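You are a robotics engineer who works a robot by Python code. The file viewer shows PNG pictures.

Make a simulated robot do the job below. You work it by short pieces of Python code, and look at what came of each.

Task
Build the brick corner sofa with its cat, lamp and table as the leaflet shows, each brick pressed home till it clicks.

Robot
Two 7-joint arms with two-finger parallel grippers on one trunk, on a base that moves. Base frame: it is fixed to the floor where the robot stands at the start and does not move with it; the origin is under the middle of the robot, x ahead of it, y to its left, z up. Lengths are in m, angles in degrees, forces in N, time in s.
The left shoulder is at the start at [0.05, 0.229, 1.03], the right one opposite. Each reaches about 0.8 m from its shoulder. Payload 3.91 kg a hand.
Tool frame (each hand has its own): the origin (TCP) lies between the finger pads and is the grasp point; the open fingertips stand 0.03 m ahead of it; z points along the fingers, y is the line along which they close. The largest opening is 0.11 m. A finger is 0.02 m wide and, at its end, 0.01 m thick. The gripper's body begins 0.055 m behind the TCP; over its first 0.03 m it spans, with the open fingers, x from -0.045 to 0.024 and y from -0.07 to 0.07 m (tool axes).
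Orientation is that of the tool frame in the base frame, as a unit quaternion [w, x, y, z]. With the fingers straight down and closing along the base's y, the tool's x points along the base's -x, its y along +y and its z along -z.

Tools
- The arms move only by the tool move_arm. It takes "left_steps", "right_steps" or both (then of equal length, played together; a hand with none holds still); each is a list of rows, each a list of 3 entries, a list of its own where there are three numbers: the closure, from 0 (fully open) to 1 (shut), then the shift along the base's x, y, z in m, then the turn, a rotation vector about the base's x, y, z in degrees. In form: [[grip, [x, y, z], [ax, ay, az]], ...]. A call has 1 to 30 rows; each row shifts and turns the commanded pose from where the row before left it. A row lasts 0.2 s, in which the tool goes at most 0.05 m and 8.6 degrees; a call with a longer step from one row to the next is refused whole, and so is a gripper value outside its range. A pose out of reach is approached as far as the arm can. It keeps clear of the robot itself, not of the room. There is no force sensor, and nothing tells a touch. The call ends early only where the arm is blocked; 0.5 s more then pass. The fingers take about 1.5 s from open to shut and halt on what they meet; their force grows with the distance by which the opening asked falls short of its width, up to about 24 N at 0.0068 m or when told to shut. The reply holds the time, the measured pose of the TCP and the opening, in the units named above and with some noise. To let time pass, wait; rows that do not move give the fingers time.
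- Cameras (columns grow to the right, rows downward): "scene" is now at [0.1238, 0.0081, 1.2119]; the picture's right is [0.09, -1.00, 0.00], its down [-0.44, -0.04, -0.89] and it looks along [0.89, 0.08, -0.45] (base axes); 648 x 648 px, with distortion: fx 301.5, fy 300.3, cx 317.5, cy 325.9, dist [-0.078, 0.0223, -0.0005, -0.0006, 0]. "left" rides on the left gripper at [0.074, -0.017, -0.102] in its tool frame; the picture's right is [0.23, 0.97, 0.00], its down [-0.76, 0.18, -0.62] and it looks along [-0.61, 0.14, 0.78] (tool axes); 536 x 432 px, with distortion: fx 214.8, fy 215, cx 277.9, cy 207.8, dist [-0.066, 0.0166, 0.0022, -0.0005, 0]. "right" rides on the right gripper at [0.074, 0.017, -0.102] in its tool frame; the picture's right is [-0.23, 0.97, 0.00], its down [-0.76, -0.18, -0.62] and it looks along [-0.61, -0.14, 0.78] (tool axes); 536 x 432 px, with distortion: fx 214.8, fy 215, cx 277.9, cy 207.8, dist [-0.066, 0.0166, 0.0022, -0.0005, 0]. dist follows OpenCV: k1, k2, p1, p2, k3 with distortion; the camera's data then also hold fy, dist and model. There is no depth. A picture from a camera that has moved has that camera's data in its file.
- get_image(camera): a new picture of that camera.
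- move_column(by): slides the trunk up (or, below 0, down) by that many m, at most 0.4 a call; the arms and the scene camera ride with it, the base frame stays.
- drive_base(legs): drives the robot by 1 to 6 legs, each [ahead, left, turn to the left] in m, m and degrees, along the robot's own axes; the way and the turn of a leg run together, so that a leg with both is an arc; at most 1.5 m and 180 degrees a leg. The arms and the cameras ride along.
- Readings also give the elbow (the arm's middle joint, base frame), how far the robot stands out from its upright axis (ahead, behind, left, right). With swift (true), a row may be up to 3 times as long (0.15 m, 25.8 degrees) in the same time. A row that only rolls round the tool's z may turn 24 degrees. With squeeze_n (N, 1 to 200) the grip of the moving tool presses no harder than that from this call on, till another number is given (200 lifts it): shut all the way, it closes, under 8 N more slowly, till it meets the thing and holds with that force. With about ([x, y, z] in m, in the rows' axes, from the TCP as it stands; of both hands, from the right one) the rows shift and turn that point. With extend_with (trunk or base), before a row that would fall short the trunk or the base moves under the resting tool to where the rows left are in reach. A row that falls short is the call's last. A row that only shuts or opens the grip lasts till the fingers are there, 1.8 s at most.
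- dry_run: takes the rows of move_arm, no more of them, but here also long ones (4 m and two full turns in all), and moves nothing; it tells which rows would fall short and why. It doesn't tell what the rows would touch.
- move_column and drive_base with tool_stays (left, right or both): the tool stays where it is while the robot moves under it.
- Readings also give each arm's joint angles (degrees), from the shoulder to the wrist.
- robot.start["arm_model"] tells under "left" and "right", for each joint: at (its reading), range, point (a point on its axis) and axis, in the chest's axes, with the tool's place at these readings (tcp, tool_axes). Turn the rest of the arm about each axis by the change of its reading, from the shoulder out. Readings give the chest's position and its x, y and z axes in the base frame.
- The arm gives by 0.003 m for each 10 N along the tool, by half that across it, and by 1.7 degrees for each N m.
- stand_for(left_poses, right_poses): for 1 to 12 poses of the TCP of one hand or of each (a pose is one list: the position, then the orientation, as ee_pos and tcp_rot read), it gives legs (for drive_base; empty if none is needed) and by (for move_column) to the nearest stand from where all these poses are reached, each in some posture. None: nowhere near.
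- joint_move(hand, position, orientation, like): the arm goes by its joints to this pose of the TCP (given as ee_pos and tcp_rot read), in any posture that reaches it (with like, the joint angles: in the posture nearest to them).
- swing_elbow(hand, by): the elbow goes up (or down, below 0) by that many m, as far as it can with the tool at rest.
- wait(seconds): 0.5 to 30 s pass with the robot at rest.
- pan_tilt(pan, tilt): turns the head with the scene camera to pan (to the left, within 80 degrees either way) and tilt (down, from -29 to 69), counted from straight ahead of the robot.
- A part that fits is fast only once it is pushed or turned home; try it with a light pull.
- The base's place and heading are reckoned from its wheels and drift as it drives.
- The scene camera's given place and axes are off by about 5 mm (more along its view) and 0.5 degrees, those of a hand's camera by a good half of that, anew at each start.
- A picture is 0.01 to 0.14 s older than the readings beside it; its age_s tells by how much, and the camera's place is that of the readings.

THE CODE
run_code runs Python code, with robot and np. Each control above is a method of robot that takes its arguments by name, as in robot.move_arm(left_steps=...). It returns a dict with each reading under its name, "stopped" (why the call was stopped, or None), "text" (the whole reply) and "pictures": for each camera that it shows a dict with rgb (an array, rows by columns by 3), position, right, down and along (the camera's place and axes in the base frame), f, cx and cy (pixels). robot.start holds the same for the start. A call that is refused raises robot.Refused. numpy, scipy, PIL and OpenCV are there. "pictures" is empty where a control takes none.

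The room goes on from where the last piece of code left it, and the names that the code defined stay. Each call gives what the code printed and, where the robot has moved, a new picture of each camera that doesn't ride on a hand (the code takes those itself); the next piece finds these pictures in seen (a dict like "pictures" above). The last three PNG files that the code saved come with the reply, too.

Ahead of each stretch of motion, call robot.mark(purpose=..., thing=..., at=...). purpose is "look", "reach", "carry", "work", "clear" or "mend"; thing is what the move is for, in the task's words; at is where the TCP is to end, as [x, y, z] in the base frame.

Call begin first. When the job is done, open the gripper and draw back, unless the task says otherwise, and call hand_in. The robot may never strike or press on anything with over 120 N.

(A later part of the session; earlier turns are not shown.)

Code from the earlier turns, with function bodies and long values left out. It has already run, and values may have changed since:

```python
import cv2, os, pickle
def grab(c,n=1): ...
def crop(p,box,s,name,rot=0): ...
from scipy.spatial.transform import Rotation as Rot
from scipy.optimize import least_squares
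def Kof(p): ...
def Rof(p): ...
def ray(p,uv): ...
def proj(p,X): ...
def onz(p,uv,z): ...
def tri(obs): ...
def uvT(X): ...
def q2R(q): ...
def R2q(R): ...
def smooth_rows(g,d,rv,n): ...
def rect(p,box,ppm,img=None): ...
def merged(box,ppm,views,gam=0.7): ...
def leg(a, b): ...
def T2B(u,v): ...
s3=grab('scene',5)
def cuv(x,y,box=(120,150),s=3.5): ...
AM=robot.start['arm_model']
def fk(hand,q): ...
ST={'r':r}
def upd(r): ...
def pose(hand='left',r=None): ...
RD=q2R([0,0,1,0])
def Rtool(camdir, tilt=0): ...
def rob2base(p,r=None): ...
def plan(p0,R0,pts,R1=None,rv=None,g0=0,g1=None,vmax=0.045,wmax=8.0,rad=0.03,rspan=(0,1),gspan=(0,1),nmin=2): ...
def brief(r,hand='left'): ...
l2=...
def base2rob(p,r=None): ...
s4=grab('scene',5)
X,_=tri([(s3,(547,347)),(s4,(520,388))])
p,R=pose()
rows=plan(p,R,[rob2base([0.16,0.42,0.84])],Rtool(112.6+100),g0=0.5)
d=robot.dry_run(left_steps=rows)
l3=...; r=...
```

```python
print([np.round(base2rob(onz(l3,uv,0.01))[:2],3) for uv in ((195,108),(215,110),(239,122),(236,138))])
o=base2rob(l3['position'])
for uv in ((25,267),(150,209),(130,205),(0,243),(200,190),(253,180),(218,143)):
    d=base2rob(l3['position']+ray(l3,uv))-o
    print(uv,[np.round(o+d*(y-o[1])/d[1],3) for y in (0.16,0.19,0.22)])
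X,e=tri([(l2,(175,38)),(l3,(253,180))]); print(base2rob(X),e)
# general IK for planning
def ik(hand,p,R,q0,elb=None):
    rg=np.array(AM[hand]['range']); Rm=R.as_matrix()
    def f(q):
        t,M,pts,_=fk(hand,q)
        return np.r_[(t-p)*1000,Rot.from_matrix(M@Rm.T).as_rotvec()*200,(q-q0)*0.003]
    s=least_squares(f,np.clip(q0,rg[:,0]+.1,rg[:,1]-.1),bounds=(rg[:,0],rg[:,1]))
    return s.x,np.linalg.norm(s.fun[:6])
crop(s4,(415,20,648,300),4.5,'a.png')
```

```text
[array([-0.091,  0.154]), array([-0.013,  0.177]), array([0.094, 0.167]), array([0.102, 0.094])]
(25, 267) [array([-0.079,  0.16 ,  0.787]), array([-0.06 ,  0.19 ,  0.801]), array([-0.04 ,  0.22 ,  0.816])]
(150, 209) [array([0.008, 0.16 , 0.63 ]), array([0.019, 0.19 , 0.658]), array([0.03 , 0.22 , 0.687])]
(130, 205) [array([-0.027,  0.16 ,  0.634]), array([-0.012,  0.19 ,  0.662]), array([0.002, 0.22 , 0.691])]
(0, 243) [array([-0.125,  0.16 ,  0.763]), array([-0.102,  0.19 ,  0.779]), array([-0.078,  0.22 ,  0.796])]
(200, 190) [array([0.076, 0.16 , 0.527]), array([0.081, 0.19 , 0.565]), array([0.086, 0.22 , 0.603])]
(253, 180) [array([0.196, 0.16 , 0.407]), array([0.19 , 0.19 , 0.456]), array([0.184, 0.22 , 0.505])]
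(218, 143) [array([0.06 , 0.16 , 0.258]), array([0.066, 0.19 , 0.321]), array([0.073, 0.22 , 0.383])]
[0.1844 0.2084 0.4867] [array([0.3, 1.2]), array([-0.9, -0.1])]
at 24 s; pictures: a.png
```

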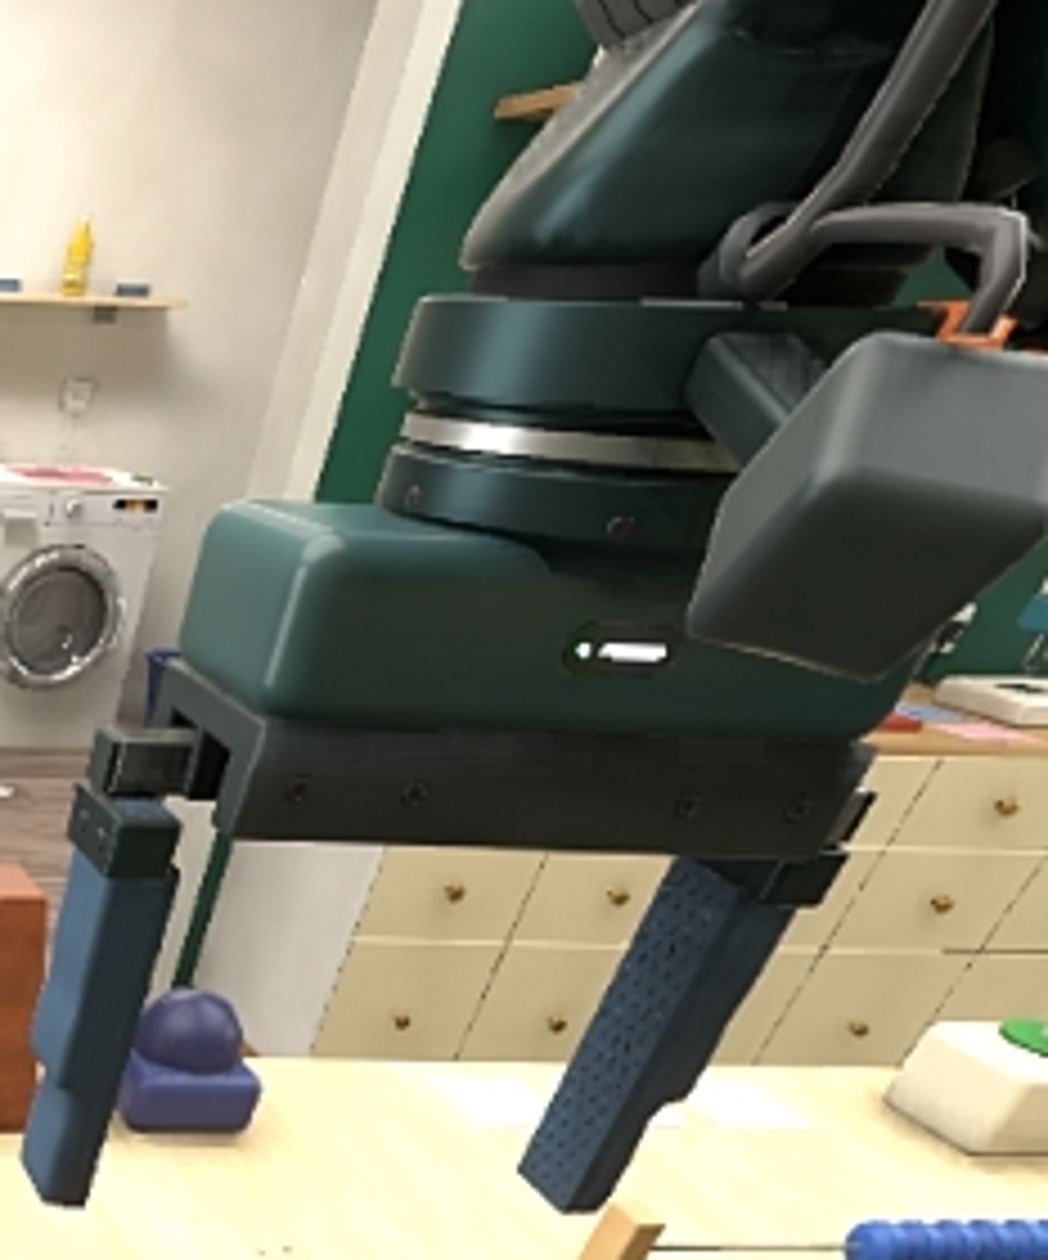

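```python
for n,(a,b) in dict(leafTop=((296.5,150),(297.5,202)),k4=((323.3,241.3),(322.4,282.2)),pFL=((254.2,369),(263.2,414.5)),corner=((475,426.3),(447.5,468))).items():
    X,e=tri([(s3,a),(s4,b)]); print(n,uvT(X),X[2],e)
x,y,h=ST['r']['robot x, y, heading']
tgt=(*T2B(0.85,-0.87),204.2)
robot.mark(purpose='reach',thing='far black brick',at=[*T2B(0.767,0.14),0.81])
r=upd(robot.drive_base(legs=[leg((x,y,h),tgt)])); 
r=upd(robot.pan_tilt(pan=-65,tilt=38)); print(r['text'])
s5=grab('scene',4); crop(s5,(0,150,648,648),2,'a.png')
```

```text
leafTop [0.686  0.2097] 1.0380651473985265 [array([-0.5, -0. ]), array([ 0.5, -0. ])]
k4 [0.7664 0.1213] 0.7957091137997108 [array([-0.2, -0. ]), array([0.2, 0. ])]
pFL [ 0.6384 -0.388 ] 0.7707927927830984 [array([-0.3,  0.1]), array([ 0.2, -0.1])]
corner [ 1.0084 -0.5054] 0.770608641457854 [array([-0.2, -0.1]), array([0.2, 0.1])]
clock: 30.4
left_ee_pos: [1.1373, -0.9359, 0.8401]
left_tcp_rot: [0.002, 0.884, -0.468, -0.003]
left_opening: 0.0549
left_joint angles: [78.7, 116.4, -120.7, 136.2, 61.5, -58.7, -53.7]
left_elbow: [1.3937, -0.9253, 1.1924]
right_ee_pos: [0.6975, -0.4829, 1.2022]
right_tcp_rot: [0.0, 0.978, 0.209, 0.0]
right_opening: 0.1101
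right_joint angles: [106.8, 42.5, -69.4, 107.1, -66.7, 115.7, -107.6]
right_elbow: [0.686, -0.2165, 1.2547]
trunk travel left (down, up): [-0.399, 0.104]
robot x, y, heading: [1.1104, -0.4865, -155.9]
stands out: [0.422, 0.295, 0.58, 0.493]
chest position: [1.1153, -0.4897, 1.179]
chest axes: [[-0.9119, -0.4105, 0.0], [0.4105, -0.9119, 0.0], [0.0, 0.0, 1.0]]
head pan, tilt: [-64.9, 38.0]
at 30 s; pictures: scene, a.png
```

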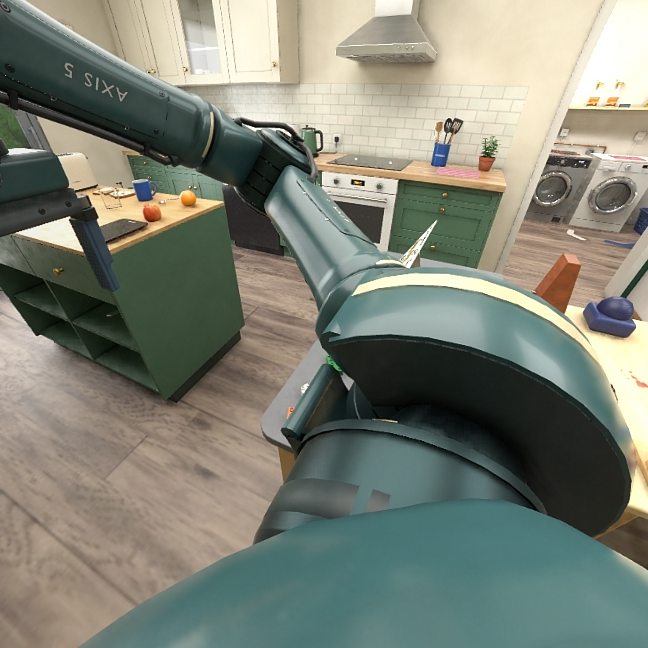

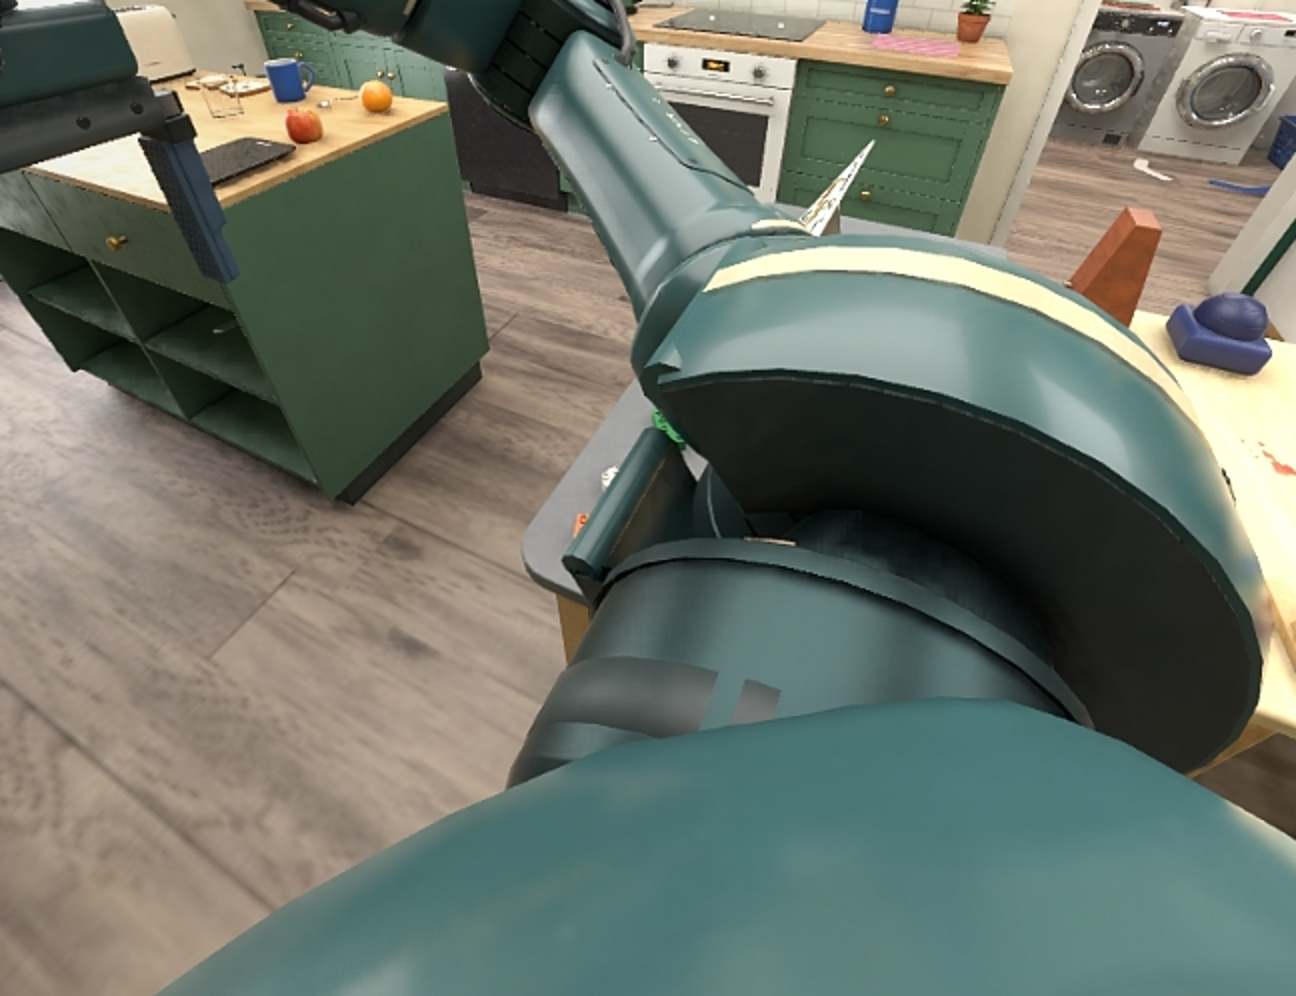

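```python
def chest(r=None):
    r=r or ST['r']; return np.array(r['chest position']),np.array(r['chest axes']).T
def ikw(p,R,q0,hand='right',c=None):
    cp,cM=c or chest()
    q,e=ik(hand,cM.T@(np.array(p)-cp),Rot.from_matrix(cM.T)*R,np.array(q0,float))
    _,_,pts,_=fk(hand,q); return q,e,cp+cM@pts[3],cp+cM@pts[5]
def P3(u,v,z): return np.r_[T2B(u,v),z]
TH=24.2  # base-frame direction of the table's depth axis
q=np.array(ST['r']['right_joint angles'],float)
p0,R0=pose('right')
way=[P3(0.55,-0.38,1.16),P3(0.72,-0.30,1.12),P3(0.88,-0.33,1.02)]
rows=plan(p0,R0,way,rv=np.radians([0,0,-270]),g0=0,g1=0.5,wmax=14,rad=0.1)
p=p0.copy();R=R0
for g,d,w in rows:
    p=p+d;R=Rot.from_rotvec(np.radians(w))*R
    q,e,el,wr=ikw(p,R,q)
    print(uvT(p),round(p[2],3),q.round(0),round(e,2),uvT(el),round(el[2],3))
print(robot.dry_run(right_steps=rows)['text'])
```

```text
[ 0.4682 -0.6996] 1.201 [108.  45. -71. 108. -66. 115. -96.] 0.0 [ 0.5643 -0.4482] 1.257
[ 0.4755 -0.6713] 1.197 [109.  51. -72. 111. -65. 115. -85.] 0.0 [ 0.5847 -0.4255] 1.253
[ 0.4851 -0.6336] 1.193 [111.  58. -74. 113. -65. 115. -77.] 0.0 [ 0.6156 -0.3985] 1.248
[ 0.4948 -0.5959] 1.188 [115.  66. -79. 115. -65. 115. -69.] 0.0 [ 0.6498 -0.3762] 1.243
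[ 0.5044 -0.5582] 1.183 [121.  73. -87. 116. -65. 115. -63.] 0.0 [ 0.6854 -0.3592] 1.238
[ 0.5141 -0.5205] 1.178 [ 136.   78. -102.  116.  -66.  115.  -57.] 0.0 [ 0.7204 -0.3476] 1.234
[ 0.5237 -0.4827] 1.173 [ 166.   82. -134.  115.  -68.  115.  -52.] 0.0 [ 0.7528 -0.3409] 1.23
[ 0.5355 -0.4457] 1.168 [ 170.   84. -140.  111.  -72.  115.  -44.] 24.87 [ 0.757 -0.339] 1.22
[ 0.5529 -0.4112] 1.162 [ 170.   86. -142.  107.  -76.  115.  -37.] 53.67 [ 0.7579 -0.3379] 1.212
[ 0.5769 -0.381 ] 1.155 [ 170.   86. -145.  102.  -79.  115.  -29.] 84.5 [ 0.7582 -0.3374] 1.207
[ 0.6064 -0.3566] 1.147 [ 170.   87. -147.   97.  -82.  115.  -22.] 116.86 [ 0.7584 -0.337 ] 1.203
[ 0.6398 -0.3379] 1.139 [ 169.   89. -147.   92.  -86.  115.  -14.] 150.4 [ 0.7599 -0.3362] 1.192
[ 0.6751 -0.3242] 1.129 [ 90. 124. -63. 113. -78. 115. -13.] 0.0 [ 0.9416 -0.373 ] 1.188
[ 0.711  -0.3152] 1.116 [ 91. 132. -65. 115. -79. 113.  -6.] 0.0 [ 0.9743 -0.3936] 1.183
[ 0.7465 -0.3113] 1.1 [ 93. 139. -68. 117. -81. 112.   2.] 0.0 [ 1.0038 -0.4179] 1.176
[ 0.7811 -0.3123] 1.081 [ 94. 146. -72. 119. -83. 110.  10.] 0.0 [ 1.0297 -0.4456] 1.167
[ 0.8143 -0.3177] 1.061 [101. 147. -75. 118. -88. 115.  20.] 18.04 [ 1.0305 -0.4505] 1.138
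[ 0.8471 -0.3238] 1.041 [ 99. 147. -79. 115. -90. 115.  31.] 47.03 [ 1.0311 -0.4502] 1.143
[ 0.8718 -0.3285] 1.025 [ 98. 147. -82. 112. -91. 115.  41.] 67.38 [ 1.0314 -0.45  ] 1.146
[ 0.88 -0.33] 1.02 [ 98. 147. -83. 111. -91. 115.  54.] 73.88 [ 1.0315 -0.45  ] 1.147
right hand would fall short: row 8, 9, 10, 11, 12, 13, 14, 15, 16, 17, 18, 19, 20 (row 8: joint 1, 6 at its end (1 is at the shoulder); short by 0.034 m and 12.0 degrees; another posture of the arm reaches the last pose; with extend_with the robot looks for a place from which the rows are in reach)
at 30 s; pictures: scene
```

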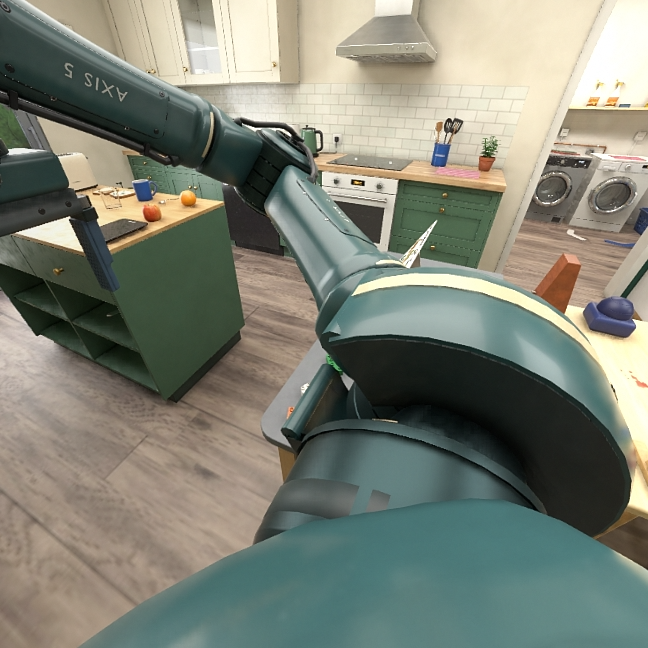

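```python
def rotm(a,t):
    K=np.array([[0,-a[2],a[1]],[a[2],0,-a[0]],[-a[1],a[0],0]]); return np.eye(3)+np.sin(t)*K+(1-np.cos(t))*K@K
z0=fk('right',[0]*7); print(z0[2],z0[3],z0[1])
AX=np.round(z0[3]); Rz0=np.round(z0[1])
def wrap(a): return (a+180)%360-180
def postures(p,R,c,sw):
    # analytic IK of the right arm; sw: elbow swivel (0 = elbow down)
    cp,cM=c; pc=cM.T@(np.array(p)-cp); M=cM.T@R.as_matrix()
    S=np.array([0.05,-0.229,0]); W=pc-0.19*M[:,2]; D=np.linalg.norm(W-S)
    a=np.hypot(0.31,0.02); b=np.hypot(0.30,0.02)
    if D>=a+b-1e-4 or D<0.1: return []
    q4=np.pi-np.arccos((a*a+b*b-D*D)/(2*a*b))+np.arctan(0.02/0.31)+np.arctan(0.02/0.3)
    E0=np.array([0.02,0,-0.31]); W0=E0+rotm(AX[3],q4)@np.array([-0.02,0,-0.3])
    n=(W-S)/D; dn=np.array([0,0,-1.]); e1=dn-n*(dn@n); e1/=np.linalg.norm(e1); e2=np.cross(n,e1)
    ed=np.cos(np.radians(sw))*e1+np.sin(np.radians(sw))*e2
    n0=W0/np.linalg.norm(W0); d0=E0-n0*(E0@n0); d0/=np.linalg.norm(d0)
    R3=np.c_[n,ed,np.cross(n,ed)]@np.c_[n0,d0,np.cross(n0,d0)].T
    Rw=(R3@rotm(AX[3],q4)).T@M@Rz0.T
    out=[]
    e=Rot.from_matrix(R3).as_euler('YXZ',degrees=True); w=Rot.from_matrix(Rw).as_euler('ZYZ',degrees=True)
    rg=np.array(AM['right']['range'])
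    for s in (e,[e[0]+180,180-e[1],e[2]+180]):
        for t in (w,[w[0]+180,-w[1],w[2]+180]):
            q=wrap(np.array([s[0]*AX[0][1],s[1]*AX[1][0],s[2]*AX[2][2],np.degrees(q4),t[0]*AX[4][2],t[1]*AX[5][1],t[2]*AX[6][2]]))
            m=np.minimum(q-rg[:,0],rg[:,1]-q).min()
            if m>0: out.append((q,m,cp+cM@(S+R3@E0)))
    return out
def stand(u,v,h,z): return P3(u,v,z),Rot.from_euler('z',22+h,degrees=True).as_matrix()
def show(name,p,R,c,step=20):
    print(name)
    for sw in range(-180,180,step):
        for q,m,el in postures(p,R,c,sw):
            if q[5]>0: print('  ',sw,q.round(0),'m',round(m),'elb',uvT(el).round(2),round(el[2],2))
import warnings; warnings.filterwarnings('ignore')
cin=stand(0.85,-0.765,182.2,1.08)
def tip2tcp(tip,R,d=0.03): return np.array(tip)-d*R.as_matrix()[:,2]
show('hover',P3(0.85,-0.25,1.0),Rtool(TH+90),chest())
Rk=Rtool(TH+90,-30)
show('k4',tip2tcp(P3(0.766,0.125,0.778),Rk),Rk,cin)
show('gs',P3(0.766,0.015,0.805),Rtool(TH),cin)
show('drop',tip2tcp(P3(0.785,-0.18,0.778),Rk),Rk,cin)
```

```text
[[ 0.05   -0.1646  0.    ]
 [ 0.05   -0.229   0.    ]
 [ 0.05   -0.229  -0.093 ]
 [ 0.0699 -0.229  -0.31  ]
 [ 0.05   -0.229  -0.406 ]
 [ 0.0499 -0.2291 -0.61  ]
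 [ 0.0499 -0.2291 -0.665 ]] [[ 0.     -1.      0.    ]
 [-1.      0.      0.    ]
 [-0.0001 -0.     -1.    ]
 [ 0.0001 -1.      0.    ]
 [-0.0002 -0.     -1.    ]
 [ 0.0001 -1.      0.    ]
 [-0.0001  0.     -1.    ]] [[-1.     -0.0001 -0.0001]
 [-0.0001  1.      0.    ]
 [ 0.0001  0.     -1.    ]]
hover
   -180 [   8.  144. -103.  106.    0.   37.  -11.] m 3 elb [ 0.82 -0.45] 1.42
   -60 [ -64.   30.   98.  106. -107.  115.   40.] m 0 elb [ 1.02 -0.47] 1.07
   60 [ 56.  48.  96. 106. 107. 115. -61.] m 0 elb [ 0.62 -0.41] 1.07
   80 [ 80.  49.  90. 106.  95.  99. -64.] m 16 elb [ 0.6  -0.41] 1.14
   100 [103.  48.  85. 106.  83.  83. -64.] m 32 elb [ 0.6  -0.41] 1.22
   120 [126.  46.  80. 106.  70.  67. -60.] m 38 elb [ 0.62 -0.41] 1.3
   120 [ -54.  134. -100.  106.   70.   67.  -60.] m 12 elb [ 0.62 -0.41] 1.3
   140 [148.  43.  77. 106.  54.  53. -51.] m 22 elb [ 0.67 -0.42] 1.36
   140 [ -32.  137. -103.  106.   54.   53.  -51.] m 10 elb [ 0.67 -0.42] 1.36
   160 [168.  40.  76. 106.  31.  42. -35.] m 2 elb [ 0.74 -0.43] 1.4
   160 [ -12.  140. -104.  106.   31.   42.  -35.] m 7 elb [ 0.74 -0.43] 1.4
k4
   -180 [  0. 104. -90.  53.   0.  22.  -0.] m 43 elb [ 0.78 -0.23] 1.14
   -160 [  34.  106. -105.   53.  -38.   25.   21.] m 41 elb [ 0.82 -0.23] 1.13
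   -140 [  62.  109. -114.   53.  -66.   32.   33.] m 33 elb [ 0.86 -0.24] 1.11
   -120 [  85.  112. -117.   53.  -87.   41.   37.] m 30 elb [ 0.88 -0.24] 1.08
   -100 [ 104.  116. -116.   53. -104.   50.   36.] m 31 elb [ 0.9  -0.25] 1.04
   -80 [ -60.   60.   67.   53. -119.   58.   32.] m 6 elb [ 0.9  -0.26] 1.0
   -80 [ 120.  120. -113.   53. -119.   58.   32.] m 27 elb [ 0.9  -0.26] 1.0
   -60 [ -44.   57.   72.   53. -134.   65.   25.] m 22 elb [ 0.88 -0.26] 0.97
   -60 [ 136.  123. -108.   53. -134.   65.   25.] m 24 elb [ 0.88 -0.26] 0.97
   -40 [ -29.   55.   77.   53. -149.   71.   18.] m 15 elb [ 0.86 -0.27] 0.94
   -40 [ 151.  125. -103.   53. -149.   71.   18.] m 15 elb [ 0.86 -0.27] 0.94
   40 [ 29.  55. 103.  53. 149.  71. -18.] m 15 elb [ 0.71 -0.28] 0.94
   60 [ 44.  57. 108.  53. 134.  65. -25.] m 30 elb [ 0.68 -0.27] 0.97
   80 [ 60.  60. 113.  53. 119.  58. -32.] m 34 elb [ 0.67 -0.26] 1.0
   100 [ 76.  64. 116.  53. 104.  50. -36.] m 31 elb [ 0.67 -0.26] 1.04
   120 [ 95.  68. 117.  53.  87.  41. -37.] m 30 elb [ 0.68 -0.25] 1.08
   140 [118.  72. 114.  53.  66.  32. -33.] m 33 elb [ 0.7  -0.24] 1.11
   140 [-62. 108. -66.  53.  66.  32. -33.] m 4 elb [ 0.7  -0.24] 1.11
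   160 [146.  74. 104.  53.  38.  25. -22.] m 24 elb [ 0.74 -0.24] 1.13
   160 [-34. 106. -76.  53.  38.  25. -22.] m 32 elb [ 0.74 -0.24] 1.13
gs
   -180 [ -1. 108. -89.  55.  -0.  53.  90.] m 39 elb [ 0.78 -0.24] 1.16
   -160 [ 27. 109. -98.  55. -24.  55. 102.] m 38 elb [ 0.82 -0.24] 1.15
   -140 [  54.  111. -105.   55.  -47.   61.  111.] m 36 elb [ 0.86 -0.24] 1.13
   -120 [  77.  113. -109.   55.  -67.   69.  116.] m 34 elb [ 0.88 -0.24] 1.1
   -100 [  97.  116. -110.   55.  -85.   78.  118.] m 31 elb [ 0.9  -0.25] 1.06
   -80 [ -64.   61.   72.   55. -103.   87.  118.] m 2 elb [ 0.9  -0.25] 1.02
   -80 [ 116.  119. -108.   55. -103.   87.  118.] m 28 elb [ 0.9  -0.25] 1.02
   -60 [ -47.   58.   75.   55. -121.   96.  114.] m 19 elb [ 0.88 -0.26] 0.98
   -60 [ 133.  122. -105.   55. -121.   96.  114.] m 19 elb [ 0.88 -0.26] 0.98
   -40 [ -31.   56.   79.   55. -139.  103.  108.] m 12 elb [ 0.86 -0.27] 0.94
   -40 [ 149.  124. -101.   55. -139.  103.  108.] m 12 elb [ 0.86 -0.27] 0.94
   -20 [ -15.   55.   84.   55. -159.  107.  100.] m 5 elb [ 0.82 -0.27] 0.92
   -20 [ 165.  125.  -96.   55. -159.  107.  100.] m 5 elb [ 0.82 -0.27] 0.92
   20 [ 16.  55.  94.  55. 159. 107.  81.] m 5 elb [ 0.74 -0.28] 0.92
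   40 [ 32.  56.  99.  55. 139. 103.  72.] m 12 elb [ 0.7  -0.27] 0.94
   60 [ 48.  58. 104.  55. 121.  96.  66.] m 19 elb [ 0.67 -0.27] 0.98
   80 [ 65.  60. 107.  55. 103.  87.  63.] m 28 elb [ 0.66 -0.26] 1.02
   100 [ 83.  63. 109.  55.  85.  78.  62.] m 37 elb [ 0.66 -0.26] 1.06
   120 [102.  66. 109.  55.  67.  69.  65.] m 38 elb [ 0.67 -0.25] 1.1
   140 [125.  69. 107.  55.  47.  61.  70.] m 40 elb [ 0.7  -0.25] 1.13
   140 [-55. 111. -73.  55.  47.  61.  70.] m 11 elb [ 0.7  -0.25] 1.13
   160 [150.  71. 100.  55.  24.  55.  79.] m 20 elb [ 0.74 -0.24] 1.15
   160 [-30. 109. -80.  55.  24.  55.  79.] m 36 elb [ 0.74 -0.24] 1.15
drop
   -160 [  29.  134. -104.  135. -162.   36.  147.] m 2 elb [ 0.88 -0.3 ] 1.25
   -140 [  52.  140. -112.  135. -149.   44.  121.] m 7 elb [ 0.97 -0.32] 1.21
   -60 [ -54.   10.   70.  135. -149.   89.   53.] m 9 elb [ 1.03 -0.46] 0.89
   -40 [ -36.    4.   76.  135. -157.   97.   36.] m 7 elb [ 0.97 -0.49] 0.83
   40 [ 36.   6. 107. 135. 158.  98. -39.] m 6 elb [ 0.62 -0.49] 0.83
   60 [ 53.  13. 112. 135. 150.  90. -56.] m 9 elb [ 0.55 -0.46] 0.89
   80 [ 70.  20. 116. 135. 144.  80. -71.] m 9 elb [ 0.52 -0.43] 0.98
   100 [ 88.  28. 117. 135. 141.  68. -87.] m 9 elb [ 0.52 -0.39] 1.06
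   120 [ 108.   36.  115.  135.  142.   57. -103.] m 9 elb [ 0.55 -0.35] 1.14
   140 [ 129.   43.  109.  135.  147.   46. -123.] m 9 elb [ 0.61 -0.32] 1.21
   140 [ -51.  137.  -71.  135.  147.   46. -123.] m 9 elb [ 0.61 -0.32] 1.21
   160 [ 155.   48.  100.  135.  159.   37. -148.] m 5 elb [ 0.7 -0.3] 1.25
   160 [ -25.  132.  -80.  135.  159.   37. -148.] m 5 elb [ 0.7 -0.3] 1.25
at 30 s; pictures: none, as the robot has not moved
```

```python
show('hover',P3(0.70,-0.37,1.03),Rtool(TH+90),chest(),step=10)
cin=stand(0.97,-0.765,182.2,1.07)
show('drop',tip2tcp(P3(0.785,-0.18,0.778),Rk),Rk,cin)
show('k4',tip2tcp(P3(0.766,0.125,0.778),Rk),Rk,cin,step=30)
show('gs',P3(0.766,0.015,0.805),Rtool(TH),cin,step=30)
```

```text
hover
   -120 [ 52. 144. -72. 130. -69.  66.  77.] m 3 elb [ 0.97 -0.44] 1.33
   -110 [ 62. 142. -74. 130. -74.  75.  80.] m 5 elb [ 0.99 -0.43] 1.29
   -100 [ 73. 139. -76. 130. -79.  84.  82.] m 8 elb [ 1.   -0.42] 1.25
   -90 [ 85. 137. -79. 130. -83.  93.  83.] m 10 elb [ 1.   -0.41] 1.2
   -80 [ 97. 136. -83. 130. -86. 102.  84.] m 11 elb [ 0.99 -0.41] 1.15
   -70 [110. 135. -88. 130. -90. 111.  85.] m 4 elb [ 0.98 -0.41] 1.11
   70 [ 76.  13.  77. 130.  90. 111. -52.] m 4 elb [ 0.5  -0.57] 1.11
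   80 [ 85.  12.  79. 130.  86. 102. -52.] m 13 elb [ 0.49 -0.58] 1.15
   90 [ 94.  10.  82. 130.  83.  93. -51.] m 14 elb [ 0.49 -0.58] 1.2
   100 [103.   9.  85. 130.  79.  84. -49.] m 14 elb [ 0.49 -0.59] 1.25
   110 [112.   9.  88. 130.  74.  75. -47.] m 14 elb [ 0.51 -0.59] 1.29
   120 [121.   9.  91. 130.  69.  66. -44.] m 14 elb [ 0.53 -0.59] 1.33
   130 [130.   9.  94. 130.  63.  58. -40.] m 14 elb [ 0.56 -0.59] 1.37
   140 [139.  10.  97. 130.  56.  50. -34.] m 14 elb [ 0.59 -0.58] 1.4
   150 [148.  11. 100. 130.  47.  43. -26.] m 14 elb [ 0.63 -0.57] 1.43
   160 [157.  13. 103. 130.  34.  37. -15.] m 13 elb [ 0.67 -0.56] 1.45
   170 [166.  15. 105. 130.  19.  33.  -1.] m 4 elb [ 0.71 -0.55] 1.46
drop
   -160 [  -1.  129.  -64.  130. -137.   38.  149.] m 14 elb [ 0.89 -0.29] 1.25
   -140 [  28.  123.  -79.  130. -132.   51.  130.] m 14 elb [ 0.97 -0.27] 1.21
   -120 [  61.  123.  -97.  130. -132.   65.  116.] m 14 elb [ 1.03 -0.26] 1.14
   -100 [  91.  128. -113.  130. -136.   78.  102.] m 14 elb [ 1.08 -0.27] 1.06
   -80 [ -65.   44.   58.  130. -142.   90.   89.] m 1 elb [ 1.09 -0.3 ] 0.97
   -80 [ 115.  136. -122.  130. -142.   90.   89.] m 11 elb [ 1.09 -0.3 ] 0.97
   -60 [ -46.   34.   55.  130. -152.  100.   73.] m 12 elb [ 1.07 -0.34] 0.89
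   -60 [ 134.  146. -125.  130. -152.  100.   73.] m 1 elb [ 1.07 -0.34] 0.89
   -40 [ -29.   24.   56.  130. -164.  107.   56.] m 0 elb [ 1.03 -0.39] 0.82
   20 [ 19.  -0.  74. 130. 155. 102.  -1.] m 9 elb [ 0.8  -0.52] 0.78
   40 [ 37.  -4.  84. 130. 145.  93. -17.] m 14 elb [ 0.72 -0.54] 0.82
   60 [ 55.  -4.  94. 130. 137.  81. -31.] m 14 elb [ 0.66 -0.55] 0.89
   80 [ 72.  -1. 104. 130. 133.  68. -45.] m 14 elb [ 0.62 -0.54] 0.97
   100 [ 89.   4. 112. 130. 132.  55. -59.] m 14 elb [ 0.6  -0.51] 1.06
   120 [106.  12. 119. 130. 135.  41. -76.] m 14 elb [ 0.62 -0.47] 1.14
   140 [ 122.   22.  124.  130.  148.   30. -100.] m 14 elb [ 0.66 -0.42] 1.21
k4
   -180 [135.  73. 136.  44. -13.  28.  22.] m 11 elb [ 0.84 -0.24] 1.11
   -180 [-45. 107. -44.  44. -13.  28.  22.] m 21 elb [ 0.84 -0.24] 1.11
   -150 [ -8.  99. -52.  44. -56.  35.  40.] m 42 elb [ 0.88 -0.23] 1.1
   -120 [  80.   97. -111.   44.  -88.   46.   45.] m 36 elb [ 0.92 -0.23] 1.07
   -90 [ -47.   76.   44.   44. -114.   57.   42.] m 19 elb [ 0.93 -0.23] 1.02
   -90 [ 133.  104. -136.   44. -114.   57.   42.] m 11 elb [ 0.93 -0.23] 1.02
   -60 [ -21.   68.   47.   44. -138.   66.   35.] m 26 elb [ 0.92 -0.24] 0.97
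   -60 [ 159.  112. -133.   44. -138.   66.   35.] m 11 elb [ 0.92 -0.24] 0.97
   -30 [  -0.   61.   56.   44. -162.   72.   24.] m 2 elb [ 0.89 -0.26] 0.94
   30 [ 37.  53.  81.  44. 150.  70.   1.] m 14 elb [ 0.8  -0.28] 0.94
   60 [ 55.  53.  94.  44. 126.  62.  -8.] m 38 elb [ 0.76 -0.29] 0.97
   90 [ 74.  55. 107.  44. 101.  51. -14.] m 40 elb [ 0.75 -0.28] 1.02
   120 [ 92.  59. 119.  44.  72.  40. -13.] m 28 elb [ 0.76 -0.27] 1.07
   150 [112.  65. 130.  44.  35.  31.  -1.] m 17 elb [ 0.79 -0.25] 1.1
gs
   -180 [142.  70. 130.  46.   0.  59. 103.] m 17 elb [ 0.83 -0.24] 1.13
   -180 [-38. 110. -50.  46.   0.  59. 103.] m 28 elb [ 0.83 -0.24] 1.13
   -150 [ -5. 102. -54.  46. -34.  63. 116.] m 44 elb [ 0.88 -0.23] 1.12
   -120 [ 60.  98. -91.  46. -65.  72. 124.] m 43 elb [ 0.92 -0.23] 1.08
   -90 [-56.  78.  54.  46. -93.  83. 126.] m 10 elb [ 0.94 -0.23] 1.03
   -90 [ 124.  102. -126.   46.  -93.   83.  126.] m 21 elb [ 0.94 -0.23] 1.03
   -60 [ -23.   70.   50.   46. -121.   95.  123.] m 20 elb [ 0.92 -0.24] 0.98
   -60 [ 157.  110. -130.   46. -121.   95.  123.] m 13 elb [ 0.92 -0.24] 0.98
   -30 [   0.   63.   56.   46. -149.  103.  114.] m 12 elb [ 0.89 -0.25] 0.94
   30 [ 40.  54.  78.  46. 149. 103.  91.] m 12 elb [ 0.79 -0.28] 0.94
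   60 [ 59.  53.  90.  46. 121.  95.  82.] m 20 elb [ 0.75 -0.29] 0.98
   90 [ 78.  54. 102.  46.  93.  83.  79.] m 32 elb [ 0.74 -0.28] 1.03
   120 [ 98.  58. 114.  46.  65.  72.  81.] m 33 elb [ 0.75 -0.27] 1.08
   150 [118.  63. 124.  46.  34.  63.  90.] m 23 elb [ 0.79 -0.26] 1.12
   150 [-62. 117. -56.  46.  34.  63.  90.] m 4 elb [ 0.79 -0.26] 1.12
at 30 s; pictures: none, as the robot has not moved
```

```python
ph=P3(0.71,-0.36,1.03); Rh=Rtool(TH+90)
qh=[q for q,m,e in postures(ph,Rh,chest(),-95) if q[5]>0 and q[0]>0][0]
q0=np.array(ST['r']['right_joint angles']); cp,cM=chest()
vs=[]
for t in np.linspace(0,1,9):
    tc,M,pts,_=fk('right',q0+(qh-q0)*t); w=cp+cM@tc; vs.append(uvT(w)[1]); print(uvT(w),w[2].round(3),(cM@M[:,2]).round(2))
if max(vs)<-0.31:
    robot.mark(purpose='reach',thing='far black brick',at=list(P3(0.766,0.11,0.805)))
    r=upd(robot.joint_move(hand='right',position=list(ph),orientation=R2q(Rh),like=list(qh))); print(r['text'])
    r1=grab('right',3); crop(r1,(0,0,536,300),2.5,'a.png')
```

```text
[ 0.4665 -0.7107] 1.203 [-0. -0. -1.]
[ 0.4584 -0.6531] 1.175 [ 0.03 -0.05 -1.  ]
[ 0.4629 -0.5958] 1.145 [ 0.05 -0.1  -0.99]
[ 0.48   -0.5407] 1.115 [ 0.05 -0.13 -0.99]
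[ 0.5091 -0.4899] 1.088 [ 0.05 -0.14 -0.99]
[ 0.5487 -0.4451] 1.064 [ 0.03 -0.13 -0.99]
[ 0.5971 -0.4079] 1.046 [ 0.02 -0.1  -0.99]
[ 0.6517 -0.3793] 1.034 [ 0.01 -0.06 -1.  ]
[ 0.7101 -0.36  ] 1.03 [ 0.  0. -1.]
clock: 34.7
left_ee_pos: [1.1372, -0.9359, 0.8401]
left_tcp_rot: [0.003, 0.884, -0.468, -0.003]
left_opening: 0.0549
left_joint angles: [78.7, 116.1, -121.2, 135.9, 61.1, -58.3, -53.4]
left_elbow: [1.3882, -0.9293, 1.1941]
right_ee_pos: [0.7919, -0.0673, 1.0299]
right_tcp_rot: [-0.001, 0.543, 0.84, 0.0]
right_opening: 0.1101
right_joint angles: [83.3, 139.6, -79.9, 129.3, -82.5, 91.1, 80.1]
right_elbow: [1.0882, -0.0107, 1.2078]
trunk travel left (down, up): [-0.399, 0.104]
robot x, y, heading: [1.1104, -0.4865, -155.9]
stands out: [0.295, 0.295, 0.581, 0.616]
chest position: [1.1148, -0.4892, 1.1812]
chest axes: [[-0.9119, -0.4105, 0.0], [0.4105, -0.9119, 0.0], [-0.0001, 0.0, 1.0]]
head pan, tilt: [-64.9, 38.0]
at 35 s; pictures: scene, a.png
```

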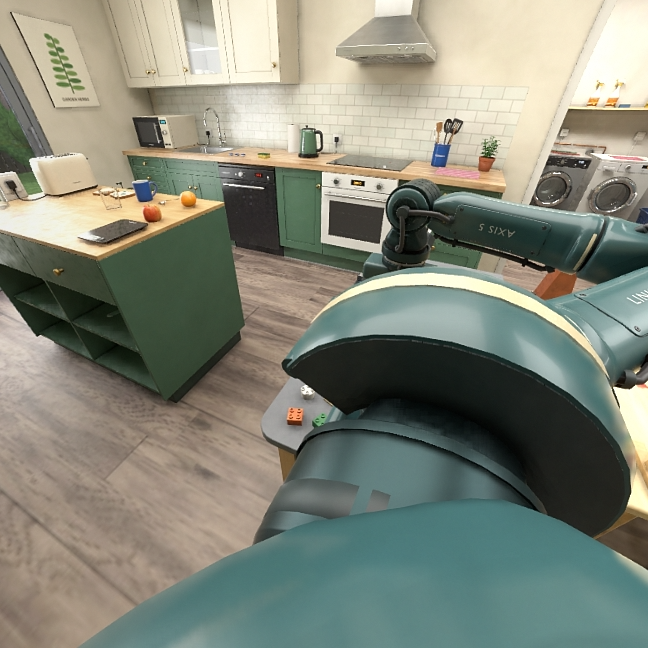

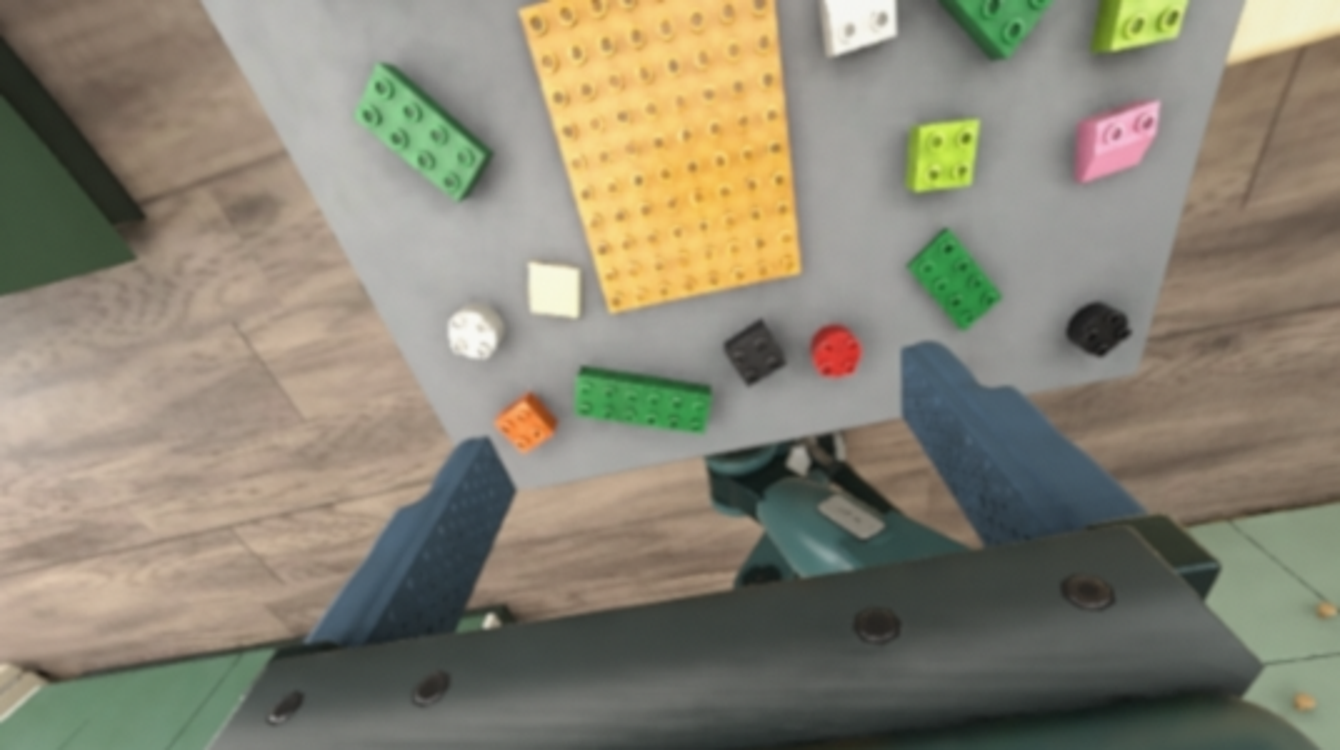

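```python
def c25(x,y,s=2.5,box=(0,0)): return ((x+0.5)/s-0.5+box[0],(y+0.5)/s-0.5+box[1])
for z in (0.762,0.767,0.772):
    c=onz(r1,[c25(612,313),c25(801,273),c25(519,9)],z+0.004)
    print(z,[uvT(x) for x in c],np.linalg.norm(c[0]-c[1]),np.linalg.norm(c[0]-c[2]))
e=onz(r1,[c25(560,486),c25(890,421),c25(1137,374)],0.767); print([uvT(x) for x in e],[base2rob(x) for x in e])
o=base2rob(r1['position'])
for uv in ((712,465),(760,505),(850,515),(965,548)):
    d=base2rob(r1['position']+ray(r1,c25(*uv)))-o
    print(uv,[np.round(o+d*(y-o[1])/d[1],3) for y in (-0.19,-0.22)])
crop(r1,(195,0,335,135),9,'a.png')
```

```text
0.762 [array([ 0.6454, -0.3868]), array([ 0.7727, -0.3845]), array([ 0.6413, -0.2258])] 0.12729301109868724 0.1609838663303783
0.767 [array([ 0.6465, -0.3854]), array([ 0.772 , -0.3832]), array([ 0.6425, -0.2267])] 0.12555735509788707 0.15878883133814514
0.772 [array([ 0.6475, -0.384 ]), array([ 0.7713, -0.3818]), array([ 0.6436, -0.2275])] 0.12382169909708679 0.156593796345912
[array([ 0.5633, -0.5152]), array([ 0.8319, -0.5039]), array([ 1.0144, -0.4957])] [array([ 0.2709, -0.362 ,  0.767 ]), array([ 0.0021, -0.3634,  0.767 ]), array([-0.1806, -0.365 ,  0.767 ])]
(712, 465) [array([ 0.172, -0.19 ,  0.507]), array([ 0.167, -0.22 ,  0.555])]
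(760, 505) [array([ 0.116, -0.19 ,  0.616]), array([ 0.115, -0.22 ,  0.655])]
(850, 515) [array([ 0.018, -0.19 ,  0.662]), array([ 0.025, -0.22 ,  0.698])]
(965, 548) [array([-0.077, -0.19 ,  0.742]), array([-0.064, -0.22 ,  0.772])]
at 35 s; pictures: a.png
```

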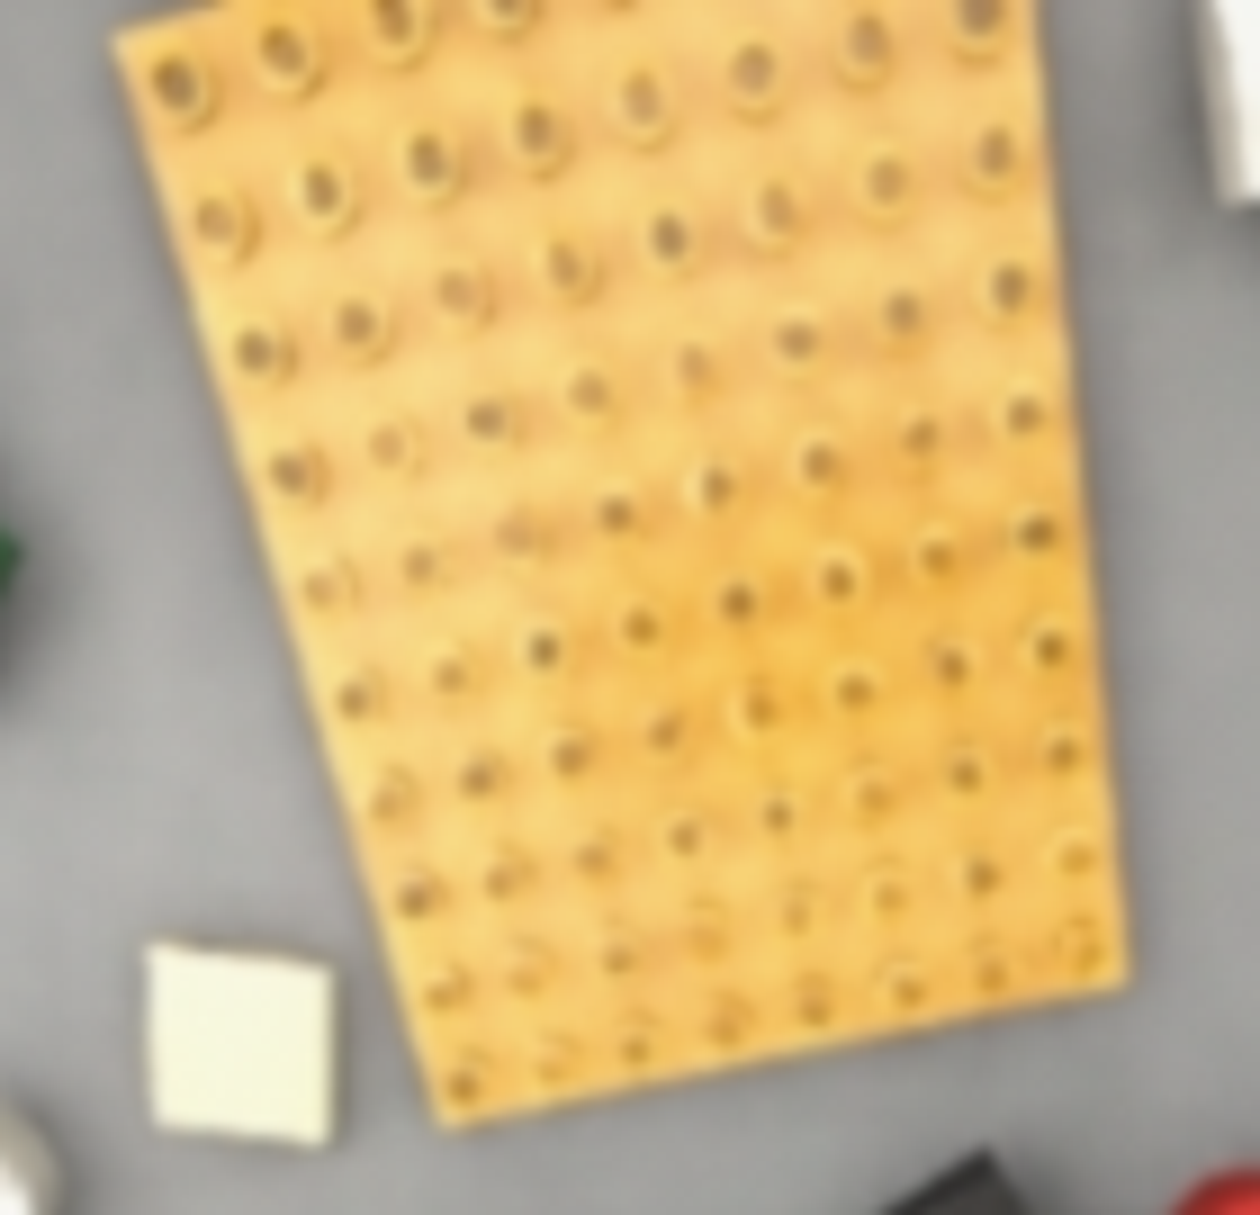

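```python
r=upd(robot.drive_base(legs=[[-0.07,-0.105,0]])); print(r['text']); brief(r,'right')
r2=grab('right',3); crop(r2,(0,0,536,300),2.5,'a.png')
e=onz(r2,[(250,215)],0.765)
```

```text
STOPPED stopped in leg 1: the robot was blocked (the scanner: something stands in the base's way); the commanded pose is now the measured one
clock: 39.4
left_ee_pos: [1.1521, -0.8468, 0.8412]
left_tcp_rot: [0.002, 0.884, -0.468, -0.003]
left_opening: 0.0549
left_joint angles: [78.7, 116.1, -121.2, 135.9, 61.1, -58.3, -53.4]
left_elbow: [1.4059, -0.8427, 1.1946]
right_ee_pos: [0.8068, 0.0199, 1.0296]
right_tcp_rot: [-0.001, 0.543, 0.84, 0.0]
right_opening: 0.1101
right_joint angles: [83.3, 139.7, -79.9, 129.3, -82.4, 91.1, 80.0]
right_elbow: [1.1049, 0.0734, 1.213]
trunk travel left (down, up): [-0.402, 0.101]
robot x, y, heading: [1.1276, -0.4016, -156.0]
stands out: [0.295, 0.295, 0.581, 0.616]
chest position: [1.1293, -0.4002, 1.1821]
chest axes: [[-0.9116, -0.411, 0.0], [0.411, -0.9116, 0.0], [0.0, 0.0, 1.0]]
head pan, tilt: [-64.9, 38.0]
stopped in leg 1: the robot was blocked (the scanner: something stands in the base's way); the commanded pose is now the measured one
t 39.4 uv [ 0.7555 -0.2838] z 1.0296 camdir 114.24 zax [-0.0017  0.0011 -1.    ] open 0.1101 q [83.3, 139.7, -79.9, 129.3, -82.4, 91.1, 80.0] elb [ 1.0519 -0.3458] 1.213
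at 39 s; pictures: scene, a.png
```

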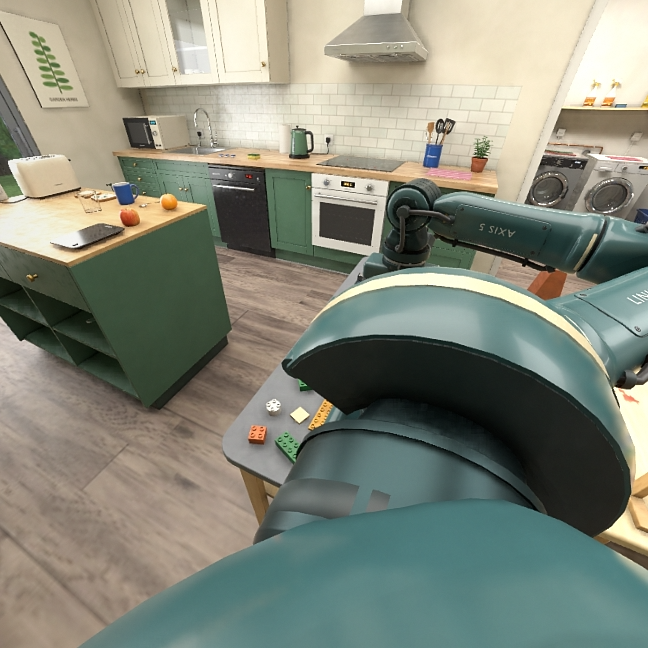

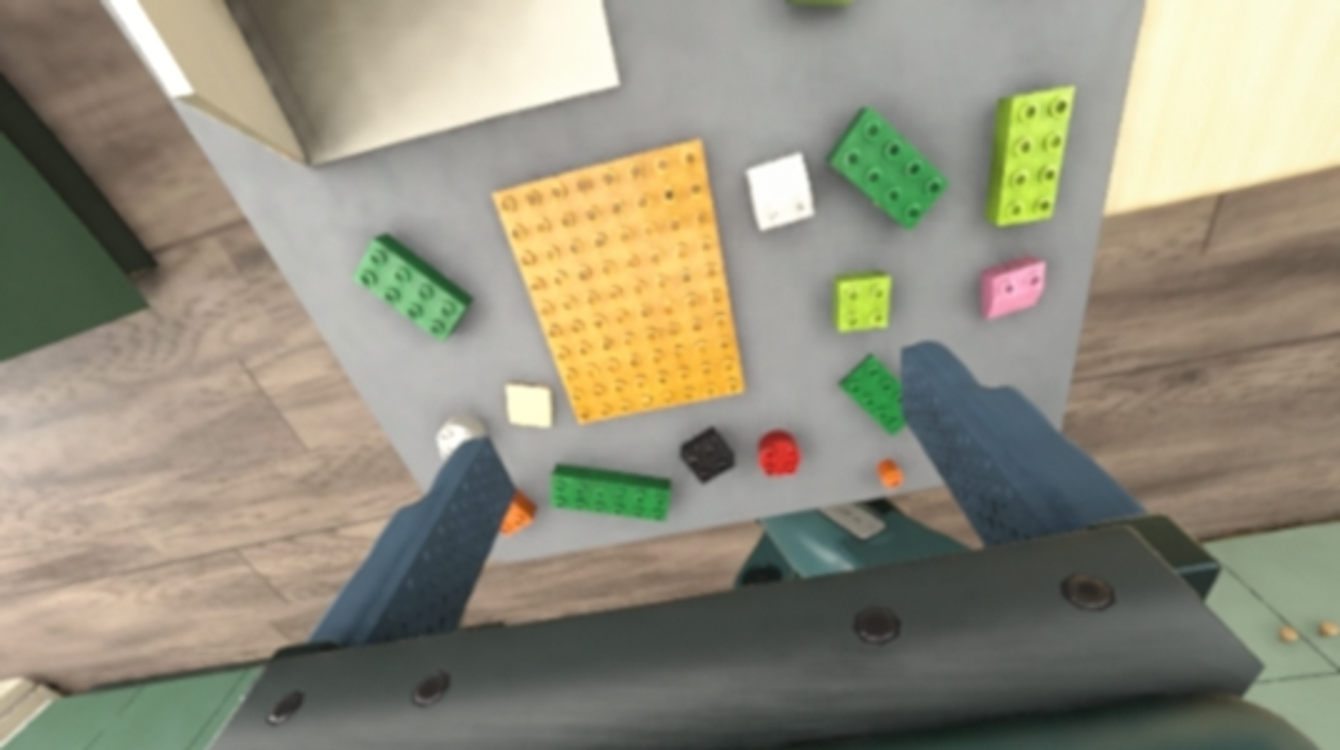

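```python
import scipy
print(os.cpu_count(),cv2.__version__,scipy.__version__,np.__version__)
crop(r2,(290,20,440,140),8,'a.png')
crop(s3,(245,305,335,400),12,'b.png')
a=np.array([robot.get_image(camera='right')['pictures']['right']['position'] for i in range(8)]); print(a.std(0),a.mean(0))
rr_=robot.get_image(camera='right'); print(rr_.keys())
```

```text
2 4.12.0 1.16.1 2.3.5
[0. 0. 0.] [0.7929 0.0946 1.1334]
dict_keys(['stopped', 'text', 'taken', 'pictures'])
at 39 s; pictures: a.png, b.png
```

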